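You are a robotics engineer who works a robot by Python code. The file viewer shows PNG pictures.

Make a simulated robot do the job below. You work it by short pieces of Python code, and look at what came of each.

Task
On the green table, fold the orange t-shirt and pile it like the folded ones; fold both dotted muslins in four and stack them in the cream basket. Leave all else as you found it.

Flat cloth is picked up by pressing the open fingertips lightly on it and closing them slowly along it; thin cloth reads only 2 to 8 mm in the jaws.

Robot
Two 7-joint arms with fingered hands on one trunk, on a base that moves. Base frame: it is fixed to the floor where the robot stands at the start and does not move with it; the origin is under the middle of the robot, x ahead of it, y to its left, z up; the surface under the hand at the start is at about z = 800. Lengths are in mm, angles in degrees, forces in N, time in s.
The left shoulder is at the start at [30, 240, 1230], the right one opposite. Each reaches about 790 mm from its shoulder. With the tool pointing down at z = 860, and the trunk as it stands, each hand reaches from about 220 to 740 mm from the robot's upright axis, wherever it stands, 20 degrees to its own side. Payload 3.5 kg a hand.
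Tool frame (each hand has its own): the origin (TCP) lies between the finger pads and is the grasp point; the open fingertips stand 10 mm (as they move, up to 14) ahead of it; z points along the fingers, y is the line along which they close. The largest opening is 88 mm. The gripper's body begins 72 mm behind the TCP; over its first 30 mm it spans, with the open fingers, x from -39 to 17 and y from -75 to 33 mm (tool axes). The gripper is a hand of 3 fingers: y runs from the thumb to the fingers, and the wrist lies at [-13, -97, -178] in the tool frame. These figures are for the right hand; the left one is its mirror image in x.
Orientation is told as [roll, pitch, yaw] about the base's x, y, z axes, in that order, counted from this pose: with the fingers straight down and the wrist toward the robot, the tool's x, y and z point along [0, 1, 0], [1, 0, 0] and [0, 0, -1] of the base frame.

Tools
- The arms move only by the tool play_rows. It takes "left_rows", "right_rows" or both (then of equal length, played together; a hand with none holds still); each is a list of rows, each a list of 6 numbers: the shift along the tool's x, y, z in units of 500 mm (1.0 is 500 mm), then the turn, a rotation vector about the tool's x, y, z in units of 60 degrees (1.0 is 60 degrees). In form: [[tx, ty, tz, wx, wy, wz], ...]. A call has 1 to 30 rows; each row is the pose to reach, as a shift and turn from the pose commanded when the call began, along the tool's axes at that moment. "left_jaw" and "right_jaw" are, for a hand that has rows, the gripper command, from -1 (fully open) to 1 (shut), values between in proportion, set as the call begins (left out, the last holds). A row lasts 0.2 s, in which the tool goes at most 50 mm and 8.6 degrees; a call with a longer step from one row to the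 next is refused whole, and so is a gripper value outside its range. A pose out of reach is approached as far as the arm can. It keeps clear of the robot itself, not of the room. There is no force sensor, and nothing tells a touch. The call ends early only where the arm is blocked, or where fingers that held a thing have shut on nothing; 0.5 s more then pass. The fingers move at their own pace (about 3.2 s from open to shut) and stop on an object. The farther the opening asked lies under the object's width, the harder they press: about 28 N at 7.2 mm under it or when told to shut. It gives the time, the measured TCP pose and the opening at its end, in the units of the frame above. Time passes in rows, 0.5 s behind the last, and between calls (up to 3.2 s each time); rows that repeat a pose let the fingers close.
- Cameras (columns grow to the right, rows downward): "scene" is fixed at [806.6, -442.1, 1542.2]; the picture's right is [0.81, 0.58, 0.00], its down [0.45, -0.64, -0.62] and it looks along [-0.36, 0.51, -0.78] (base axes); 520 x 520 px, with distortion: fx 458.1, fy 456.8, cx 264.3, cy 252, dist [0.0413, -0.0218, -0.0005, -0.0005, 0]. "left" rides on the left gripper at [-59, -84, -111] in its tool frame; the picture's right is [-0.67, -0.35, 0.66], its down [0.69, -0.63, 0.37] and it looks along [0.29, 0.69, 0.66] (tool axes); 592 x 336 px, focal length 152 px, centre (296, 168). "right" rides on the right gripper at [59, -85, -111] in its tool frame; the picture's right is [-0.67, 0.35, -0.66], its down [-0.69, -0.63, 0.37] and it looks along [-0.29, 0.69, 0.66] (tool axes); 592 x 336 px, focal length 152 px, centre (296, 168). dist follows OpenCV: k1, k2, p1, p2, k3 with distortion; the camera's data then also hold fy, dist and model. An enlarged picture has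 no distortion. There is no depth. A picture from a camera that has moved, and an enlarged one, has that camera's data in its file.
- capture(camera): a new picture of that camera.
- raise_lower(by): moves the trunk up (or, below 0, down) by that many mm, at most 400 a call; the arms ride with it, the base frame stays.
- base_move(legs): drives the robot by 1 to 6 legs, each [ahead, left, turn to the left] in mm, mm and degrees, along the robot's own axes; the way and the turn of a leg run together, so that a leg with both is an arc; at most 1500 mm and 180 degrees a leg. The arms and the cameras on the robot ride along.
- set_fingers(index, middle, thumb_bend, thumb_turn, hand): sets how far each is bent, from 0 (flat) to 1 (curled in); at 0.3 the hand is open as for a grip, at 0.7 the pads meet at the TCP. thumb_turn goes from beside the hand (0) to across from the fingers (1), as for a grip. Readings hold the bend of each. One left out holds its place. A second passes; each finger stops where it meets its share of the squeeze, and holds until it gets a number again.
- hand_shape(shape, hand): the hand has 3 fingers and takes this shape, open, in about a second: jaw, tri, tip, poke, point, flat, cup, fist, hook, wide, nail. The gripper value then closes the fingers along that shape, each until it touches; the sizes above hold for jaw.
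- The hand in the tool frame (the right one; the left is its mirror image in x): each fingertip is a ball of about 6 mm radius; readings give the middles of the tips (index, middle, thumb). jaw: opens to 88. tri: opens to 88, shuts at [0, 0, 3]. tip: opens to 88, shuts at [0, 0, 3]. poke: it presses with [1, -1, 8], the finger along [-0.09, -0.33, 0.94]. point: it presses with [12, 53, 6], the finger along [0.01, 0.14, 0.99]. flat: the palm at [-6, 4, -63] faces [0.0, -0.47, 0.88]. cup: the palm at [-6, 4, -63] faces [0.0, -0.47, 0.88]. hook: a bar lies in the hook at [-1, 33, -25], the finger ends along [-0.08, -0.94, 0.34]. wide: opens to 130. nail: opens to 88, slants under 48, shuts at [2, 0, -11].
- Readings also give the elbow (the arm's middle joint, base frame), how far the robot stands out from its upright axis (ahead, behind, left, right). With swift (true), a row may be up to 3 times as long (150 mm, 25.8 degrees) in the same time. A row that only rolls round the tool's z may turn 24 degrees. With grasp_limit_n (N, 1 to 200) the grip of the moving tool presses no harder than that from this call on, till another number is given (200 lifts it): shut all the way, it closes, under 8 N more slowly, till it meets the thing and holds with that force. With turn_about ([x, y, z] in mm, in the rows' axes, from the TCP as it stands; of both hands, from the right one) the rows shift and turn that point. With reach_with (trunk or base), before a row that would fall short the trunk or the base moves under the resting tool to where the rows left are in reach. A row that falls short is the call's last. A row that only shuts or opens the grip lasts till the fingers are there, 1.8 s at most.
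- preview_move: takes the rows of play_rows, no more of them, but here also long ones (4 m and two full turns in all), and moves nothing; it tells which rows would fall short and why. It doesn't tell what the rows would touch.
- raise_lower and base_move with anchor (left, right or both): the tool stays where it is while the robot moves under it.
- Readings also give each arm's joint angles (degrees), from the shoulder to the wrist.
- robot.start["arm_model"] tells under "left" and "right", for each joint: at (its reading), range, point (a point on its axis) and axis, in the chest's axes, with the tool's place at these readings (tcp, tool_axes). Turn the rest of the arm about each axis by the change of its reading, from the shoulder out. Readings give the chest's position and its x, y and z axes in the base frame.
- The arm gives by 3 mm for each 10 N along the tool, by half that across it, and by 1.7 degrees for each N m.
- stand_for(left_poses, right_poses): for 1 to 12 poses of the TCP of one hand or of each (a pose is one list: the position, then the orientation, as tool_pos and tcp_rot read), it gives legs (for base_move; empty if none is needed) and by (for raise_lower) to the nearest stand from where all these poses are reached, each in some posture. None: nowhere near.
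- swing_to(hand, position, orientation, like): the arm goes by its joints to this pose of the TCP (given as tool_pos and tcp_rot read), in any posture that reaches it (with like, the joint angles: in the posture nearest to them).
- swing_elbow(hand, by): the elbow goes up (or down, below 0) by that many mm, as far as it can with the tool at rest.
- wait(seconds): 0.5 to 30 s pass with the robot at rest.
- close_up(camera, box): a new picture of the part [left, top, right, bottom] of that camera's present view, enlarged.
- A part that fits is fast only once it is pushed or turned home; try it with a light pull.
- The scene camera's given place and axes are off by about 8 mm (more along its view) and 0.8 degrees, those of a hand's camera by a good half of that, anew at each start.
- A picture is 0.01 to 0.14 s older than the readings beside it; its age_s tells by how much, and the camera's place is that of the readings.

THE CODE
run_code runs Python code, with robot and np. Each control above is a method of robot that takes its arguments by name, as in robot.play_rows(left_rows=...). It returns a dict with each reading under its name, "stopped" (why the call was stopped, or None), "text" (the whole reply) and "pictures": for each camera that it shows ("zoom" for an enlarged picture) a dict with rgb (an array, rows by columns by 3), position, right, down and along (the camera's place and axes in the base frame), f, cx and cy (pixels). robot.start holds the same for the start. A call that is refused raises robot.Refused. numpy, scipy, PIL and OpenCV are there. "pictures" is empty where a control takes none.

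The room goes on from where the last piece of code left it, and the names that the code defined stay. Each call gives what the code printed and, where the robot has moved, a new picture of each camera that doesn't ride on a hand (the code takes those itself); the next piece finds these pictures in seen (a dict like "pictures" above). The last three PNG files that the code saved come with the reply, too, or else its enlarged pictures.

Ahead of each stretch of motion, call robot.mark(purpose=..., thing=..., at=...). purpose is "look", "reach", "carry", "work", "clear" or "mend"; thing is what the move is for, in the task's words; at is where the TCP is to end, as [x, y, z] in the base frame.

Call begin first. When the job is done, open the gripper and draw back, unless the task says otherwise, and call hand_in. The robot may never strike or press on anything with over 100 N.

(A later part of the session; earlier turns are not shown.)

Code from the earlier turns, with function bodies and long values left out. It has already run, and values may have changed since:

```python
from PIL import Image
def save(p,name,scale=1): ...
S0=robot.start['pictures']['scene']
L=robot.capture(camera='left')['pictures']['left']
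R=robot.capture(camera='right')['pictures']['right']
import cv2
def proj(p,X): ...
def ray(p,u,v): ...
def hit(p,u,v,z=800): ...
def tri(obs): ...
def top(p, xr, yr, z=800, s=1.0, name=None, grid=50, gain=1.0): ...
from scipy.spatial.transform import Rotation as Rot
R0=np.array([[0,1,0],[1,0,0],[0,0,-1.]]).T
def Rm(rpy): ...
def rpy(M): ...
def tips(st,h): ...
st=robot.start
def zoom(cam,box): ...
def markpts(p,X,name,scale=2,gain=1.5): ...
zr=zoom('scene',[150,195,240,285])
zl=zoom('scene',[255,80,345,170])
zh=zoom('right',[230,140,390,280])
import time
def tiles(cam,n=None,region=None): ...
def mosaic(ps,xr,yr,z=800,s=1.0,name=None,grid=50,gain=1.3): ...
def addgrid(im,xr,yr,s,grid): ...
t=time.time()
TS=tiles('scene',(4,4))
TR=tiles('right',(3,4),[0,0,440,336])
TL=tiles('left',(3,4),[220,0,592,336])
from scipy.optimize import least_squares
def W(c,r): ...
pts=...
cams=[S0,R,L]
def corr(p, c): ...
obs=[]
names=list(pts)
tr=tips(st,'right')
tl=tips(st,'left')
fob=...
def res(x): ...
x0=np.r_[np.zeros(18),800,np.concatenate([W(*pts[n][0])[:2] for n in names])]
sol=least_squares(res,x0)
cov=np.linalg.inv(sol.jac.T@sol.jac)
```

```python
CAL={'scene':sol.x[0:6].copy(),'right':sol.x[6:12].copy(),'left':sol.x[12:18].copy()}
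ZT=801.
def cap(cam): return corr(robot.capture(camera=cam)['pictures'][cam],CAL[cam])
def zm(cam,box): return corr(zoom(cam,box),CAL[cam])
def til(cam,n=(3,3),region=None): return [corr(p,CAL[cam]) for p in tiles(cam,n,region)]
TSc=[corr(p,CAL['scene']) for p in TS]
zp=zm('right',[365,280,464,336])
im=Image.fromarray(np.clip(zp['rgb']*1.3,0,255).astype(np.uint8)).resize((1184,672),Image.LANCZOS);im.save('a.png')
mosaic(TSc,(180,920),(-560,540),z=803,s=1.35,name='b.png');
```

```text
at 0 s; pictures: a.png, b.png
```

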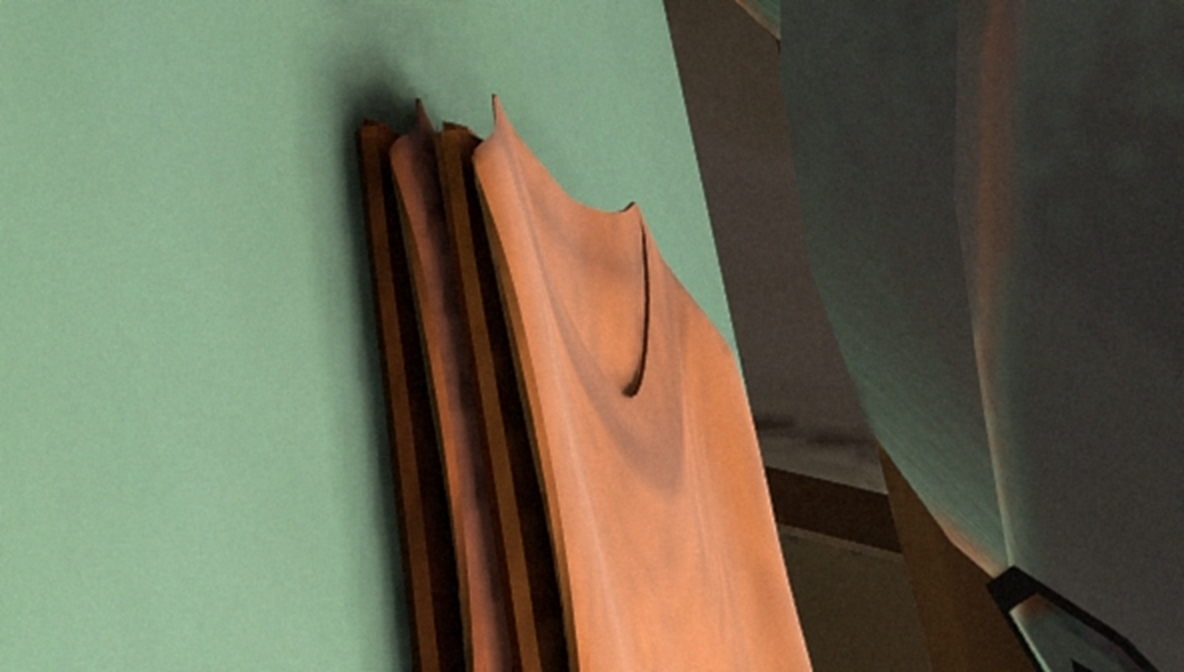

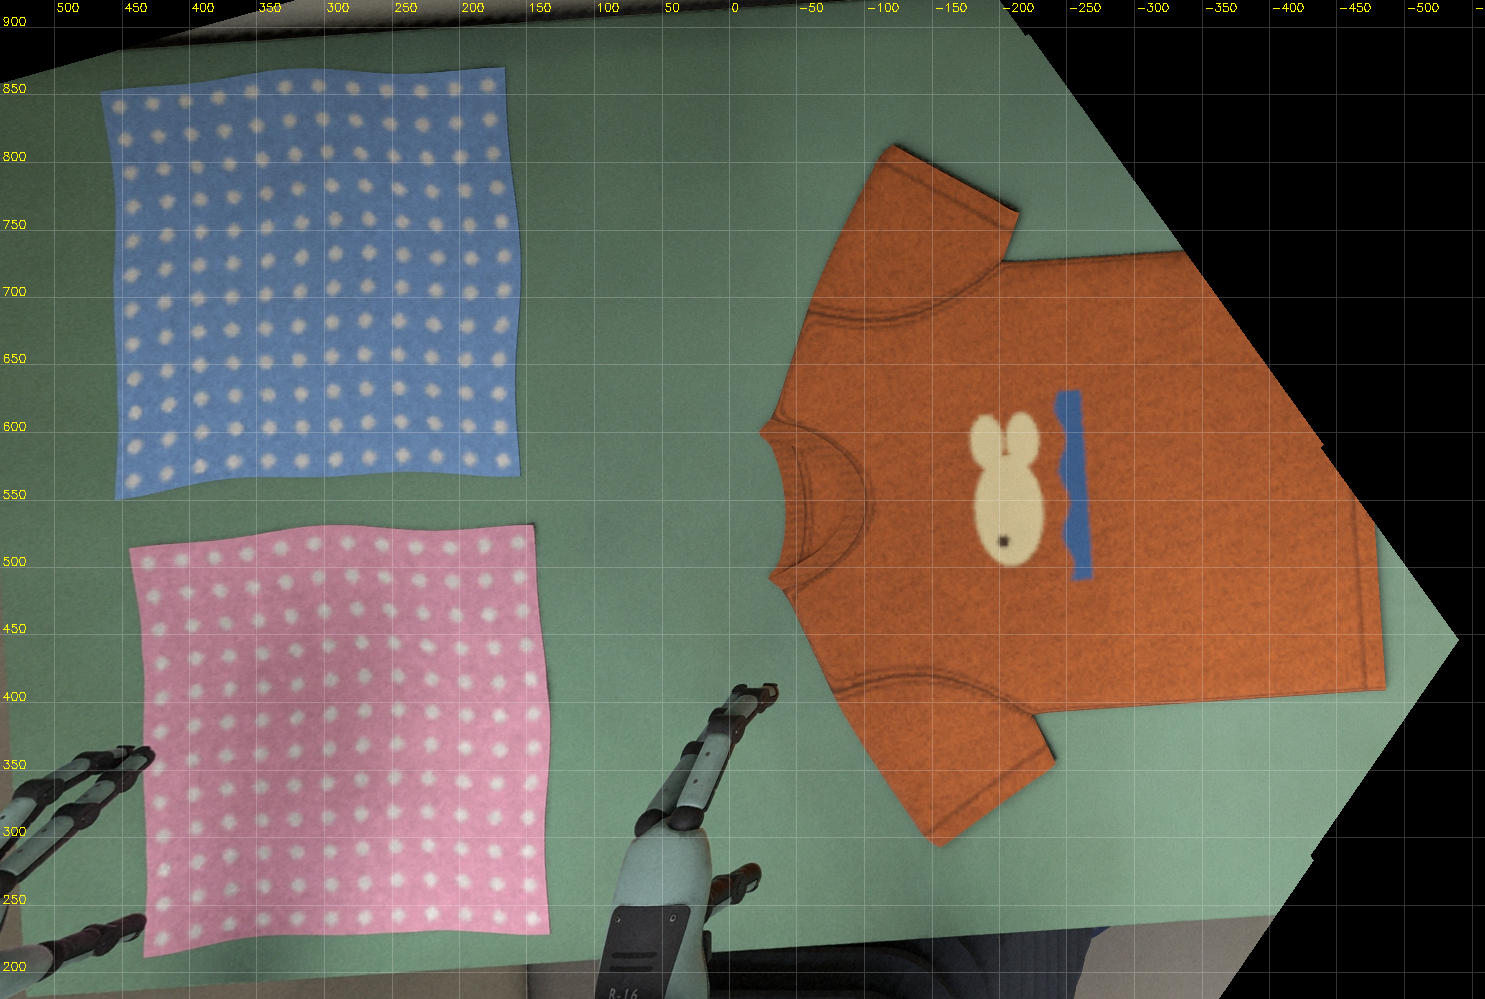

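```python
from scipy.spatial.transform import Slerp
from scipy.interpolate import PchipInterpolator
CMD={};ST={}
def sync(r,hands=('left','right')):
    ST.update({k:v for k,v in r.items() if k not in('pictures','text')})
    for h in hands: CMD[h]=(np.array(r[h+'_tool_pos'],float),Rm(r[h+'_tcp_rot']))
def show(r):
    print('t',r['t'],'stopped:',r['stopped'],'base',r.get('robot x, y, heading'))
    for h in('left','right'):
        print(' ',h,r[h+'_tool_pos'],r[h+'_tcp_rot'],'open',r[h+'_opening'],'err',np.array(r[h+'_tool_pos'])-CMD[h][0])
def torows(h,poses):
    p0,M0=CMD[h]
    return [[float(a) for a in np.r_[M0.T@(p-p0)/500,np.degrees(Rot.from_matrix(M0.T@M).as_rotvec())/60]] for p,M in poses]
def jaw(mm): return float(np.clip(1-mm/44.,-1,1))
def play(left=None,right=None,lj=None,rj=None,quiet=False,**kw):
    a={}
    if left is not None: a['left_rows']=torows('left',left)
    if right is not None: a['right_rows']=torows('right',right)
    if lj is not None:a['left_jaw']=lj
    if rj is not None:a['right_jaw']=rj
    r=robot.play_rows(**a,**kw)
    ST.update({k:v for k,v in r.items() if k not in('pictures','text')})
    if r['stopped']:
        print(r['text']);sync(r,[h for h,x in(('left',left),('right',right)) if x is not None])
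    else:
        if left is not None: CMD['left']=left[-1]
        if right is not None: CMD['right']=right[-1]
    if not quiet: show(r)
    return r
def prev(left=None,right=None):
    a={}
    if left is not None: a['left_rows']=torows('left',left)
    if right is not None: a['right_rows']=torows('right',right)
    return robot.preview_move(**a)['text']
def P(pos,r=(0,0,0)): return (np.array(pos,float),Rm(r))
def paths(way,v=35,w=7,n=None,ease=0.5,start=None):
    """way: {hand:[(pos,M),...]} equal length; smooth path through the waypoints from the commanded pose"""
    W_={h:[(start or CMD)[h]]+list(way[h]) for h in way}
    m=len(next(iter(W_.values())))
    seg=[max(max(np.linalg.norm(W_[h][i+1][0]-W_[h][i][0])/v,np.degrees(Rot.from_matrix(W_[h][i][1].T@W_[h][i+1][1]).magnitude())/w,1e-3) for h in W_) for i in range(m-1)]
    T=np.r_[0,np.cumsum(seg)]
    N=n or max(1,int(np.ceil(T[-1]*(1+0.35*ease))))
    while True:
        u=np.arange(1,N+1)/N; s=((1-ease)*u+ease*(3*u*u-2*u**3))*T[-1]; s=np.minimum(s,T[-1])
        out={};ok=True
        for h in W_:
            pp=PchipInterpolator(T,np.array([x[0] for x in W_[h]]))(s)
            MM=Slerp(T,Rot.from_matrix([x[1] for x in W_[h]]))(s).as_matrix()
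            out[h]=list(zip(pp,MM))
            q=[W_[h][0]]+out[h]
            for a,b in zip(q[:-1],q[1:]):
                if np.linalg.norm(a[0]-b[0])>49 or np.degrees(Rot.from_matrix(a[1].T@b[1]).magnitude())>8.4: ok=False
        if ok: return out
        N+=1
def run(pa,lj=None,rj=None,**kw):
    N=len(next(iter(pa.values())));k=int(np.ceil(N/30));sz=int(np.ceil(N/k))
    for i in range(0,N,sz):
        r=play(**{h:pa[h][i:i+sz] for h in pa},lj=lj,rj=rj,**kw);lj=rj=None
        if r['stopped']:break
    return r
sync(robot.start)
zp0=zp
robot.mark(purpose='reach',thing='orange t-shirt',at=[452,-381,983])
r=robot.base_move(legs=[[10,-265,0]]);sync(r);show(r);print(r['text'])
R1=cap('right');save(R1,'a.png',2)
zp1=zm('right',[345,250,497,336]);save(zp1,'b.png',2)
```

```text
t 2.3 stopped: None base [13.7, -254.3, 0.6]
  left [402.3, 27.4, 944.8] [-0.1, 0.1, 0.6] open 87.8 err [0. 0. 0.]
  right [463.8, -366.0, 983.3] [-0.1, 0.1, 0.5] open 87.8 err [0. 0. 0.]
t: 2.3
left_tool_pos: [402.3, 27.4, 944.8]
left_tcp_rot: [-0.1, 0.1, 0.6]
left_opening: 87.8
left_shape: jaw
left_bend: [0.3, 0.3, 0.3, 0.97]
left_fingertips: [[-5.4, 48.7, 2.3], [9.7, 50.4, 2.8], [-0.8, -50.8, 1.1]]
left_joint angles: [6.0, 24.9, 0.7, 132.2, 59.0, -116.9, 56.6]
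left_elbow: [81.0, 114.0, 959.0]
right_tool_pos: [463.8, -366.0, 983.3]
right_tcp_rot: [-0.1, 0.1, 0.5]
right_opening: 87.8
right_shape: jaw
right_bend: [0.3, 0.3, 0.3, 0.97]
right_fingertips: [[5.3, 48.8, 2.1], [-9.1, 49.7, 3.0], [-0.1, -50.3, 0.6]]
right_joint angles: [24.4, -7.1, -9.8, 120.2, 34.9, -132.1, 58.8]
right_elbow: [171.0, -439.0, 960.0]
trunk travel left (down, up): [-307.0, 147.0]
robot x, y, heading: [13.7, -254.3, 0.6]
stands out: [520.0, 240.0, 430.0, 310.0]
chest position: [0.5, -253.5, 1231.7]
chest axes: [[0.9981, 0.01, -0.0609], [-0.01, 1.0, 0.0006], [0.0609, 0.0, 0.9981]]
at 2 s; pictures: scene, a.png, b.png
```

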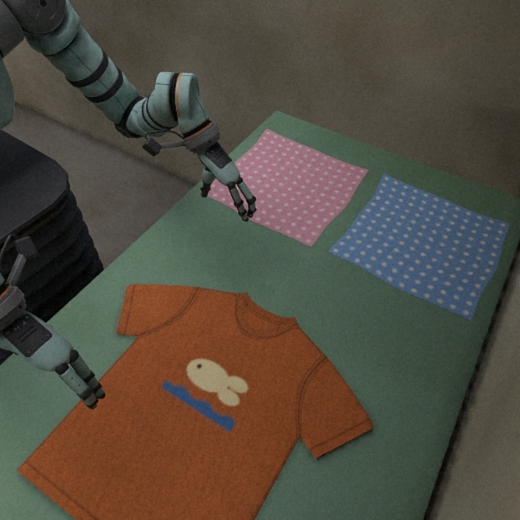

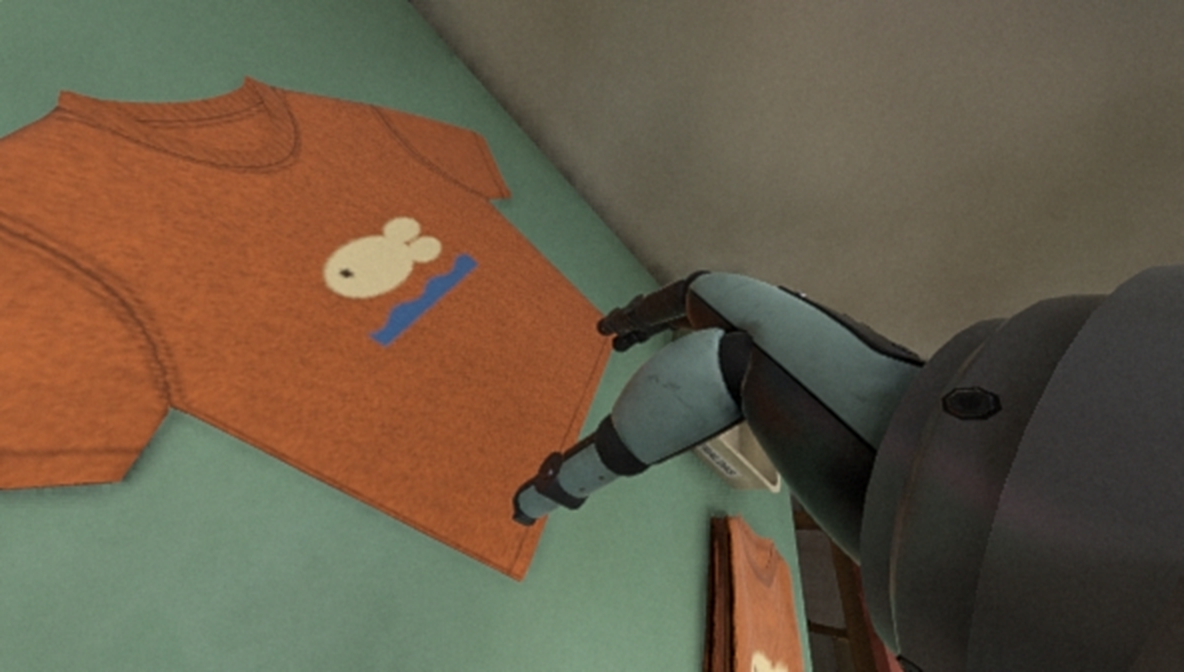

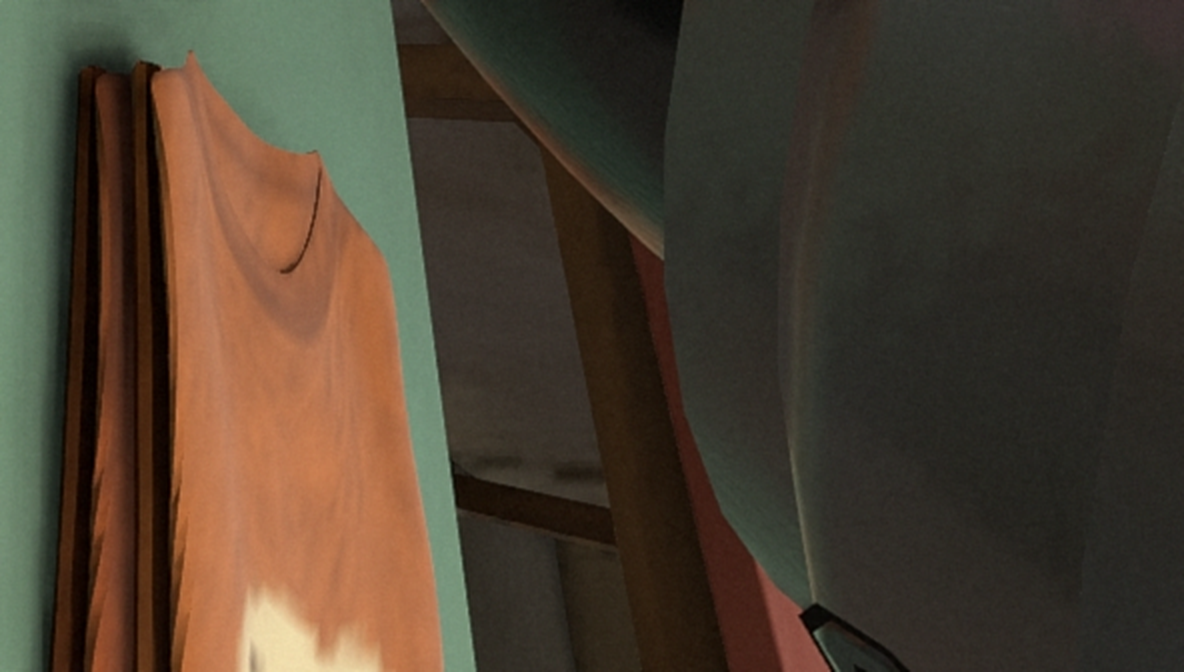

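```python
def h2(u,v): return ((u-0.5)/2,(v-0.5)/2)
for n,a,b in [('tipL',(495,96),(191,51)),('tipR',(633,204),(317,151)),('neck',(629,396),(285,273)),('shL',(476,152),(153,76)),('lowtop',(445,123),(138,63)),('bot',(363,122),(84,67)),('shR',(738,360),(385,260))]:
    print(n,tri([(zp0,*h2(*a)),(zp1,*h2(*b))]))
TR1=til('right',(4,3),[0,0,440,336])
mosaic(TR1,(250,900),(-1150,-400),z=845,s=1.8,name='a.png')
mosaic(TR1,(180,920),(-1150,0),z=803,s=1.25,name='b.png');
```

```text
tipL (array([ 617.07, -773.43,  832.84]), [np.float64(0.054850285096670504), np.float64(0.05485028509700576)])
tipR (array([ 626.68, -871.89,  832.74]), [np.float64(0.44993916105255605), np.float64(0.4499391610523723)])
neck (array([ 569.31, -840.27,  833.22]), [np.float64(0.4643520284476432), np.float64(0.4643520284476277)])
shL (array([ 590.25, -738.01,  838.72]), [np.float64(0.2957184609890495), np.float64(0.2957184609892002)])
lowtop (array([ 598.04, -744.21,  829.1 ]), [np.float64(0.566771089060238), np.float64(0.5667710890600773)])
bot (array([ 595.14, -742.81,  807.74]), [np.float64(0.21382084115099528), np.float64(0.2138208411511525)])
shR (array([ 597.96, -894.95,  846.08]), [np.float64(0.4880139286991398), np.float64(0.4880139286991106)])
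at 2 s; pictures: a.png, b.png
```

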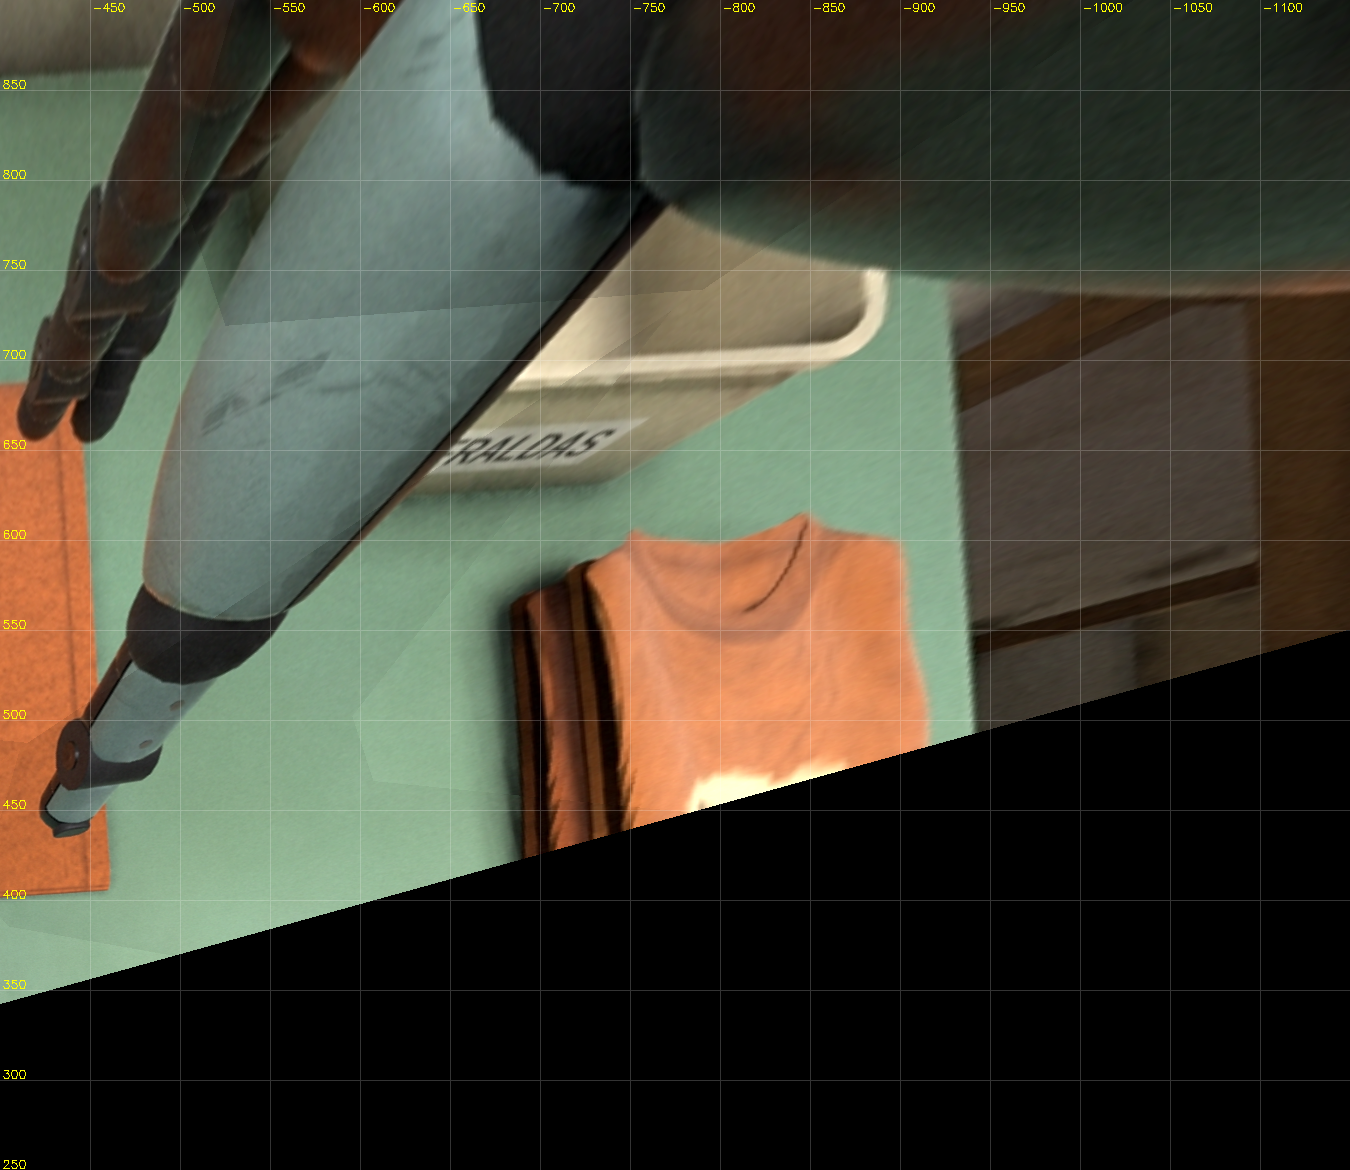

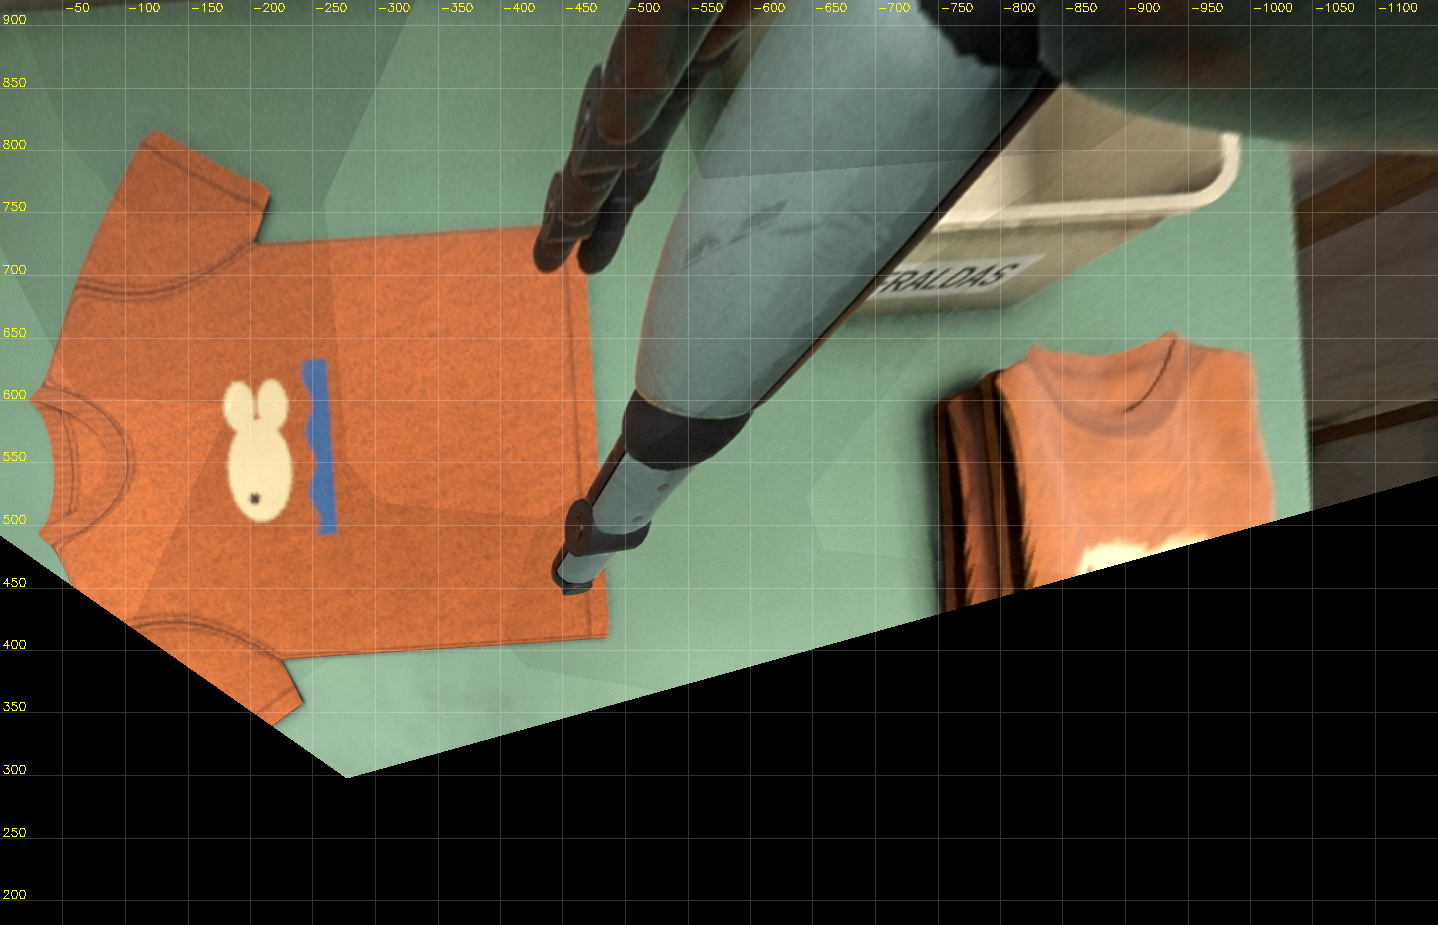

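```python
ang=4.0
nv=np.array([np.cos(np.radians(ang)),np.sin(np.radians(ang)),0]);uv_=np.array([np.sin(np.radians(ang)),-np.cos(np.radians(ang)),0])
C=np.array([545.5,-26.2,0])
def SP(a,b,z): return C+a*nv+b*uv_+[0,0,z]
pa=paths({'left':[P(SP(-88,42,832),(0,0,ang))],'right':[P(SP(-88,430,832),(0,0,ang))]},v=30)
print(len(pa['left']),prev(**pa))
robot.mark(purpose='reach',thing='orange t-shirt',at=[float(x) for x in SP(-88,42,815)])
r=run(pa,lj=jaw(44),rj=jaw(44))
print(r['left_fingertips'],r['right_fingertips'],r['chest position'])
L2=cap('left');R2=cap('right');save(L2,'a.png',2);save(R2,'b.png',2)
```

```text
8 every row is in reach
left fingertips at the last pose, as now bent (base frame): [[509.0, -75.0, 831.0], [509.0, -61.0, 830.0], [410.0, -77.0, 832.0]]
right fingertips at the last pose, as now bent (base frame): [[535.0, -452.0, 832.0], [537.0, -466.0, 831.0], [437.0, -464.0, 833.0]]
t 5.3 stopped: None base [13.7, -254.2, 0.6]
  left [459.8, -73.9, 832.9] [0.2, 0.0, 4.1] open 42.8 err [-0.84  0.34  0.9 ]
  right [486.7, -460.9, 833.3] [0.1, 0.3, 4.0] open 43.7 err [-1.01  0.39  1.3 ]
[[-4.9, 27.6, 4.5], [9.4, 27.5, 2.9], [0.0, -27.7, 2.0]] [[5.4, 27.8, 3.7], [-9.3, 27.7, 3.1], [0.1, -29.3, 1.6]] [0.5, -253.1, 1231.8]
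at 5 s; pictures: scene, a.png, b.png
```

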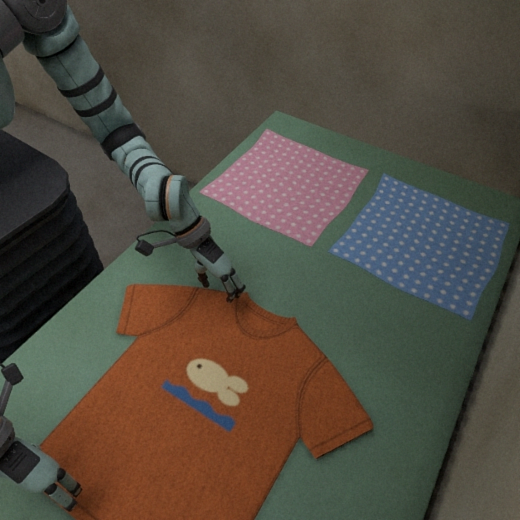

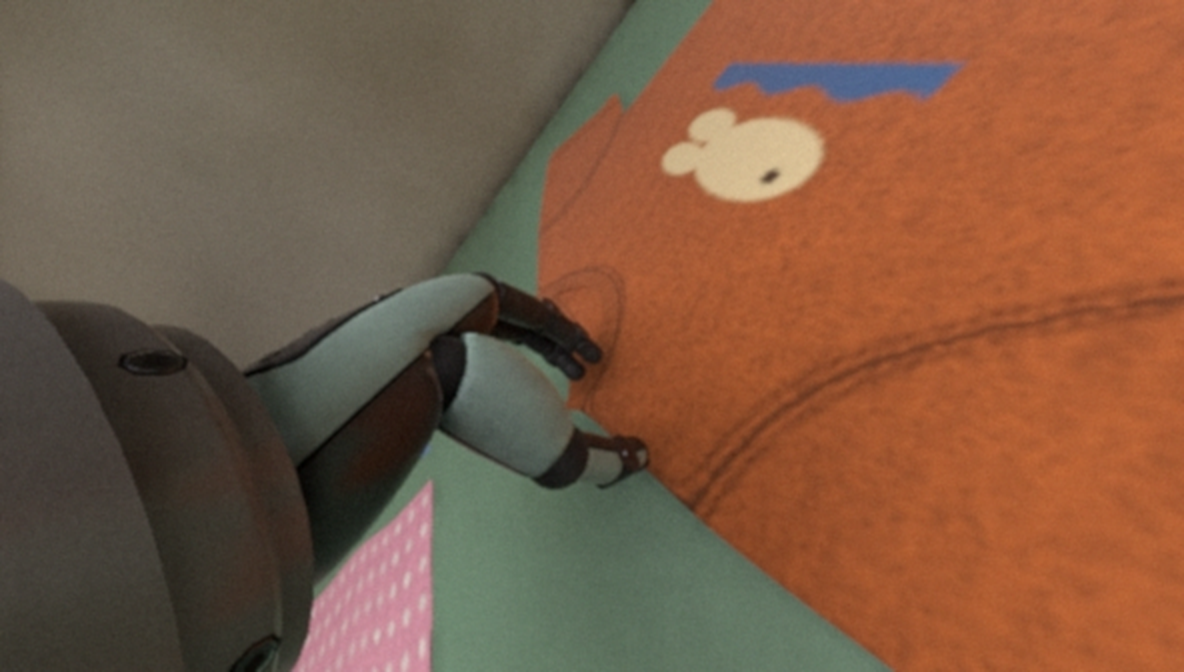

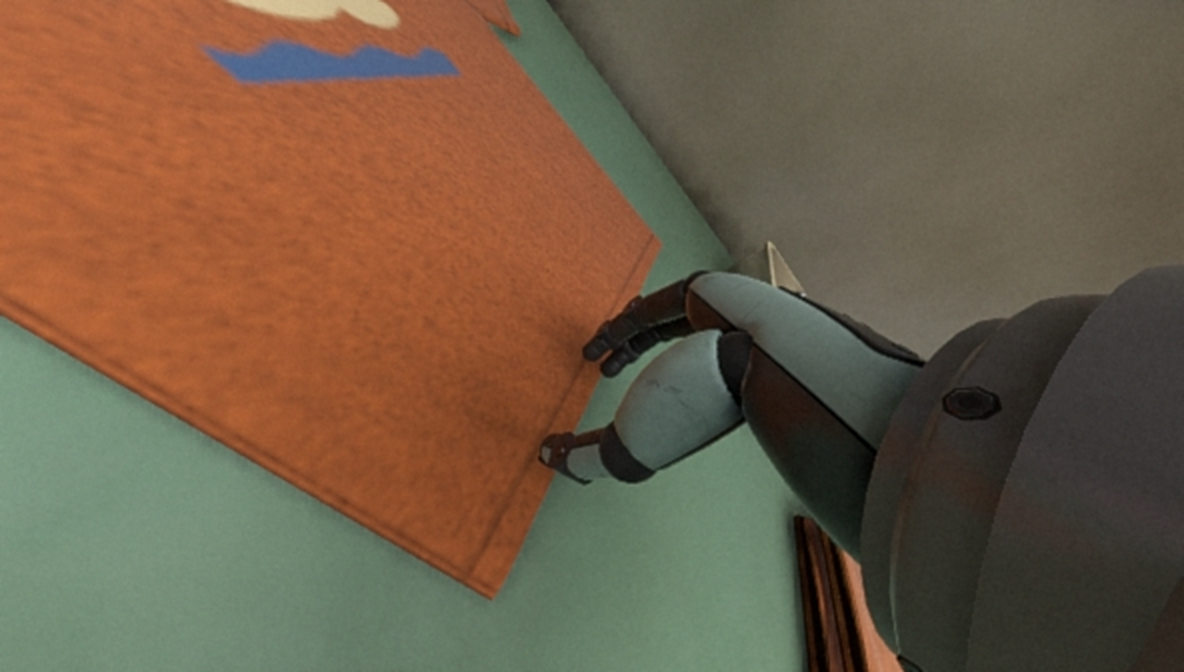

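```python
def both(zs,a=-88):
    return dict(left=[P(SP(a,42,z),(0,0,ang)) for z in zs],right=[P(SP(a,430,z),(0,0,ang)) for z in zs])
r=play(**both([822,814,810,808.5]))
print(r['left_fingertips'],r['right_fingertips'])
print(tips(r,'left'),tips(r,'right'))
zl=zm('left',[250,140,380,270]);zr_=zm('right',[230,140,360,270]);save(zl,'a.png',2);save(zr_,'b.png',2)
```

```text
t 6.4 stopped: None base [13.7, -254.2, 0.6]
  left [459.4, -73.9, 811.2] [0.2, -0.2, 4.1] open 42.8 err [-1.24  0.34  2.7 ]
  right [486.4, -460.4, 811.8] [0.1, 0.1, 4.0] open 44.1 err [-1.31  0.89  3.3 ]
[[-4.9, 27.6, 4.5], [9.4, 27.5, 2.9], [0.0, -27.7, 2.0]] [[5.4, 27.8, 3.7], [-9.3, 27.7, 3.1], [0.1, -29.3, 1.6]]
[[487.29 -76.8  806.78]
 [486.17 -62.55 808.43]
 [431.78 -75.87 809.1 ]] [[ 513.75 -453.07  808.06]
 [ 514.68 -467.74  808.64]
 [ 457.16 -462.34  810.25]]
at 7 s; pictures: scene, a.png, b.png
```

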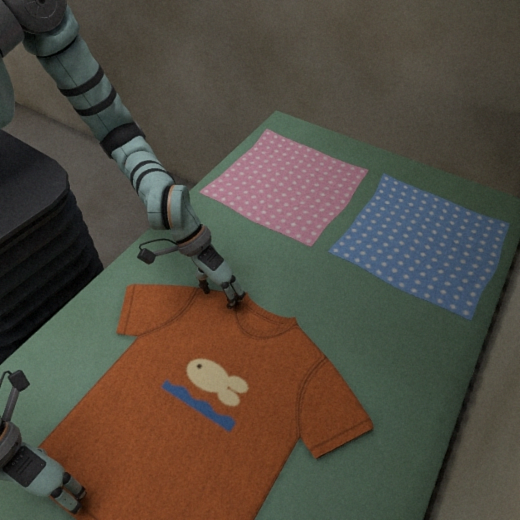

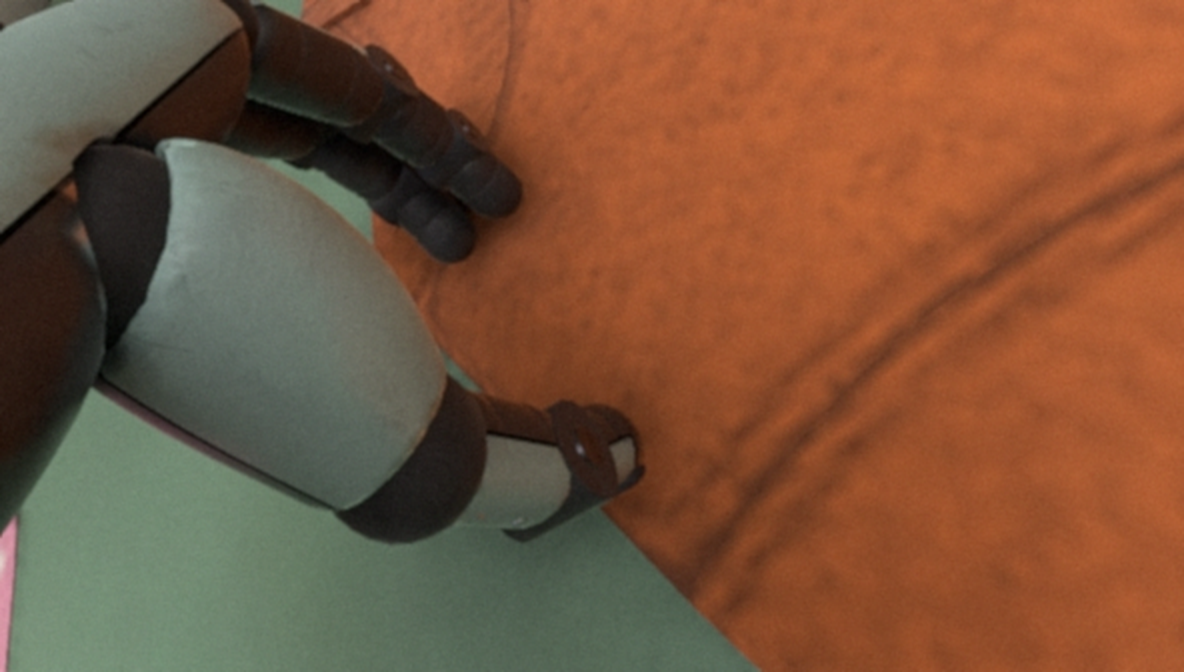

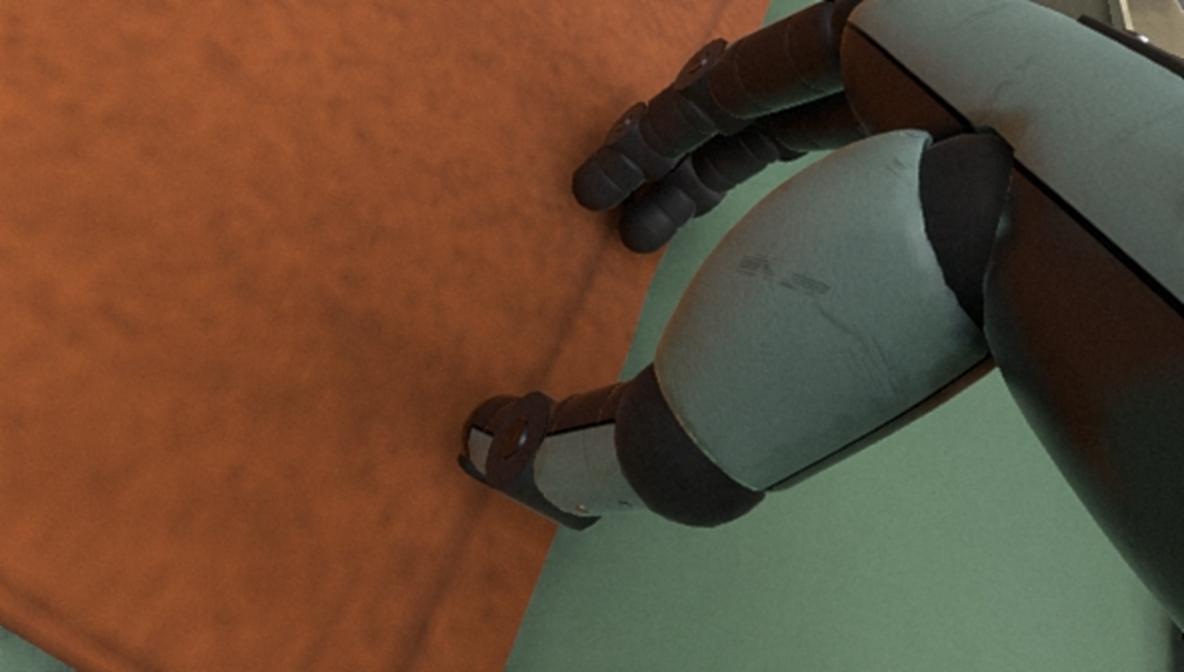

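```python
def bp(a,z,pitch=0,bl=42,br=430):
    return P(SP(a,bl,z),(0,pitch,ang)),P(SP(a,br,z),(0,pitch,ang))
l,rr=bp(-88,807,-1.5)
r=play(left=[l]*9,right=[rr]*9,lj=1,rj=1)
print(r['left_fingertips'],r['right_fingertips'])
print(tips(r,'left'),tips(r,'right'))
zl=zm('left',[250,140,380,270]);zr_=zm('right',[230,140,360,270]);save(zl,'a.png',2);save(zr_,'b.png',2)
save(zm('scene',[0,260,260,520]),'c.png',2)
```

```text
t 8.9 stopped: None base [13.7, -254.2, 0.6]
  left [458.5, -74.1, 811.8] [0.0, -1.5, 4.1] open 0.0 err [-2.14  0.14  4.8 ]
  right [486.3, -460.0, 812.1] [0.1, -1.7, 4.0] open 0.0 err [-1.41  1.29  5.1 ]
[[-6.1, -0.7, 2.9], [9.8, 1.1, 3.7], [0.6, -11.9, 3.2]] [[5.2, 0.8, 3.0], [-9.2, 0.9, 3.2], [-0.3, -13.8, 3.2]]
[[458.31 -80.23 808.88]
 [458.99 -64.24 808.13]
 [446.68 -74.35 808.29]] [[ 486.82 -454.75  809.13]
 [ 487.93 -469.1   808.91]
 [ 472.65 -461.25  808.49]]
at 9 s; pictures: scene, a.png, b.png, c.png
```

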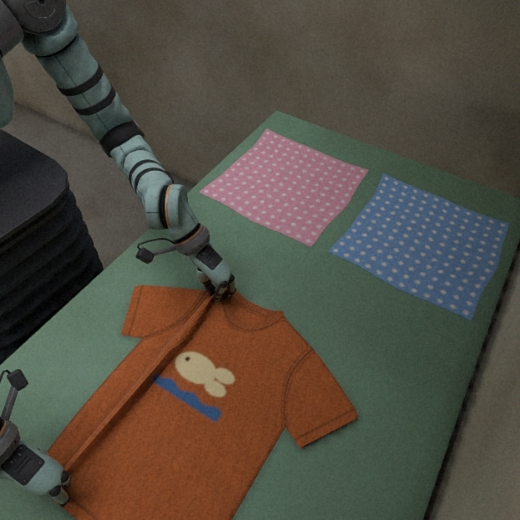

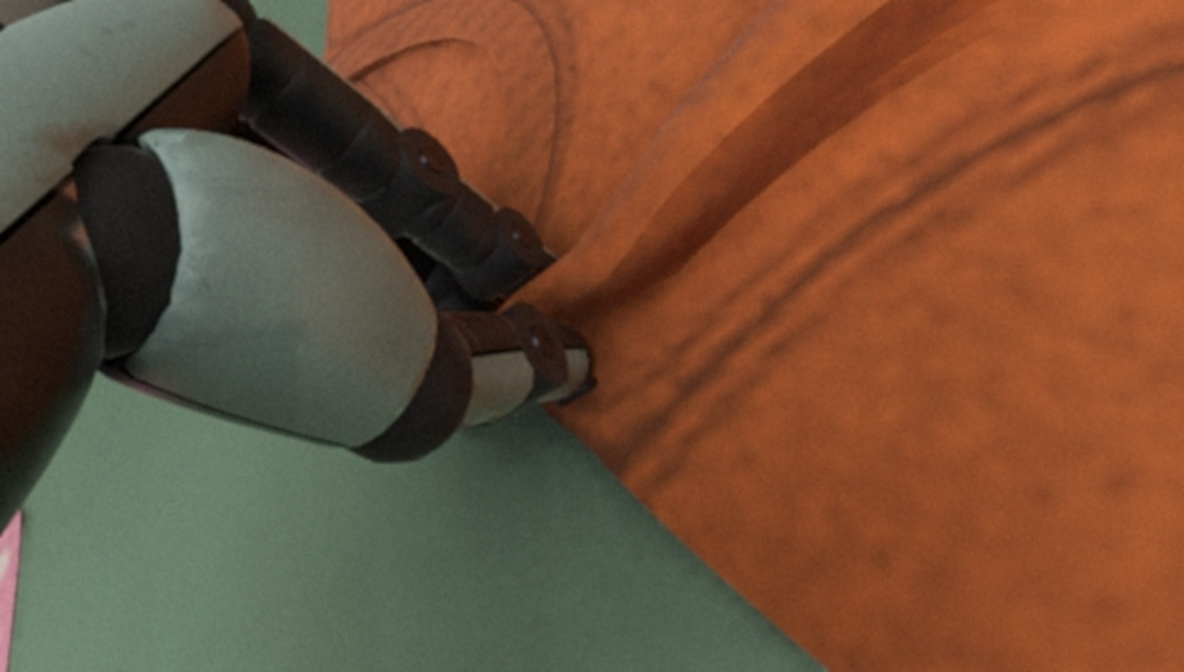

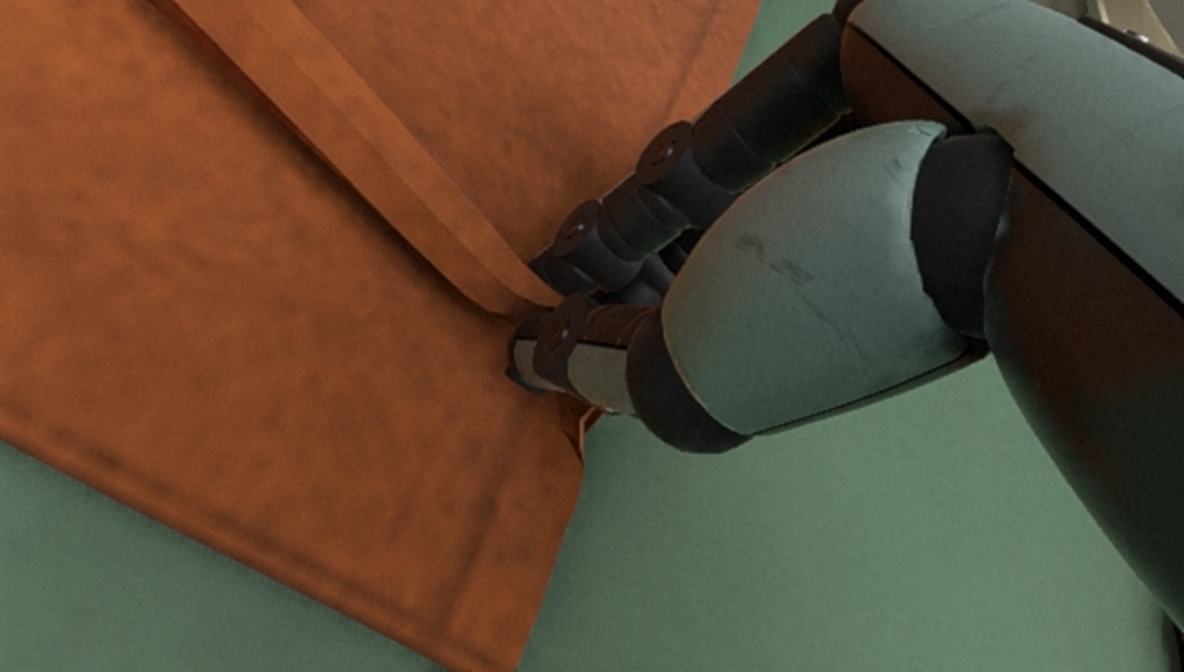

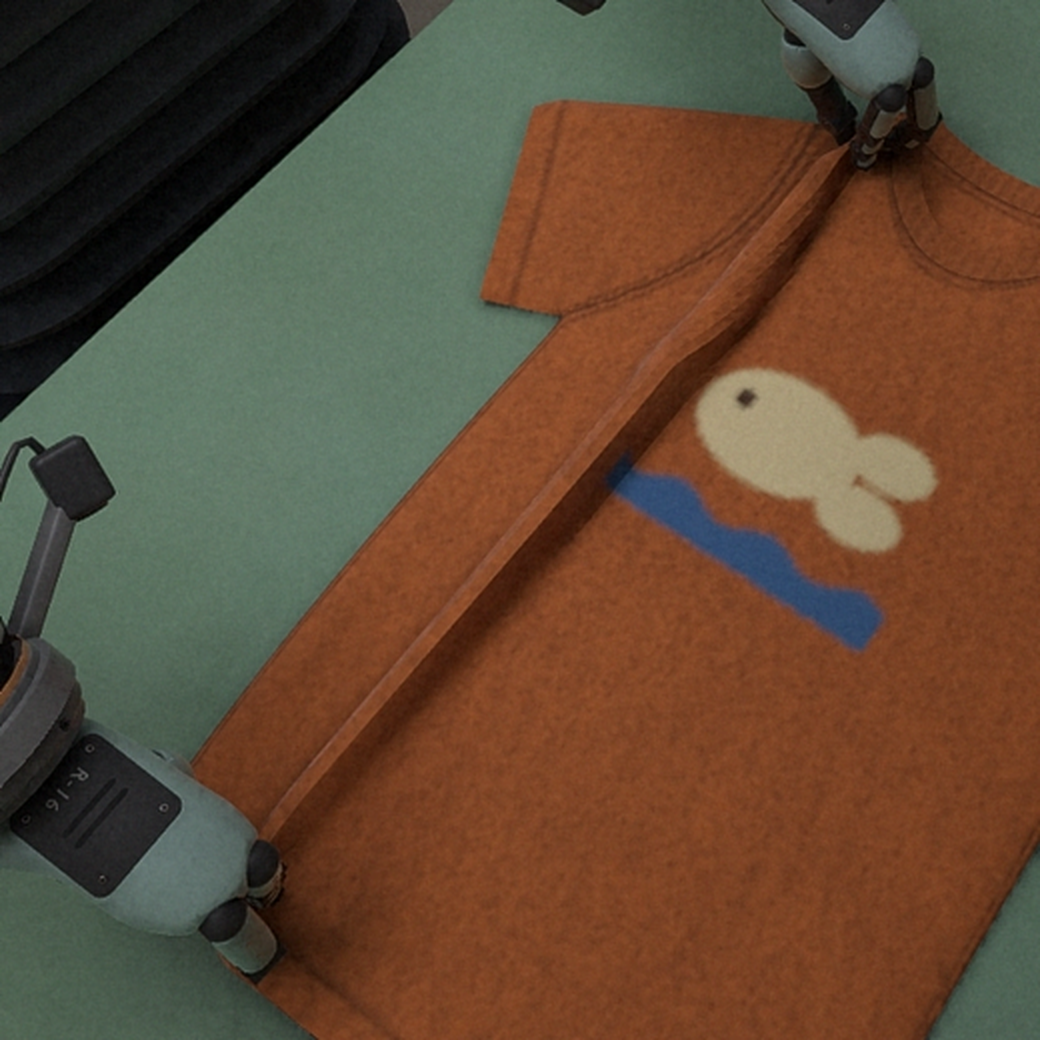

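```python
robot.mark(purpose='work',thing='orange t-shirt',at=[float(x) for x in SP(62,42,962)])
w=[bp(-84,824,-1.5),bp(-35,878,-1.5,41,431)]
pa=paths({'left':[x[0] for x in w],'right':[x[1] for x in w]},v=18)
r=run(pa)
print(r['left_fingertips'],r['right_fingertips'])
save(cap('left'),'a.png',2);save(cap('right'),'b.png',2)
save(zm('scene',[0,190,330,520]),'c.png',2)
```

```text
t 11.3 stopped: None base [13.7, -254.2, 0.6]
  left [511.9, -69.4, 880.0] [0.0, -1.5, 4.1] open 0.0 err [-1.55  0.14  2.  ]
  right [539.9, -457.6, 880.1] [0.1, -1.6, 4.0] open 0.0 err [-0.75  0.99  2.1 ]
[[-6.1, -0.7, 2.9], [8.9, 2.2, 4.3], [-0.2, -11.0, 2.9]] [[5.2, 0.8, 3.0], [-10.2, -0.2, 2.0], [-0.2, -10.6, 2.9]]
at 12 s; pictures: scene, a.png, b.png, c.png
```

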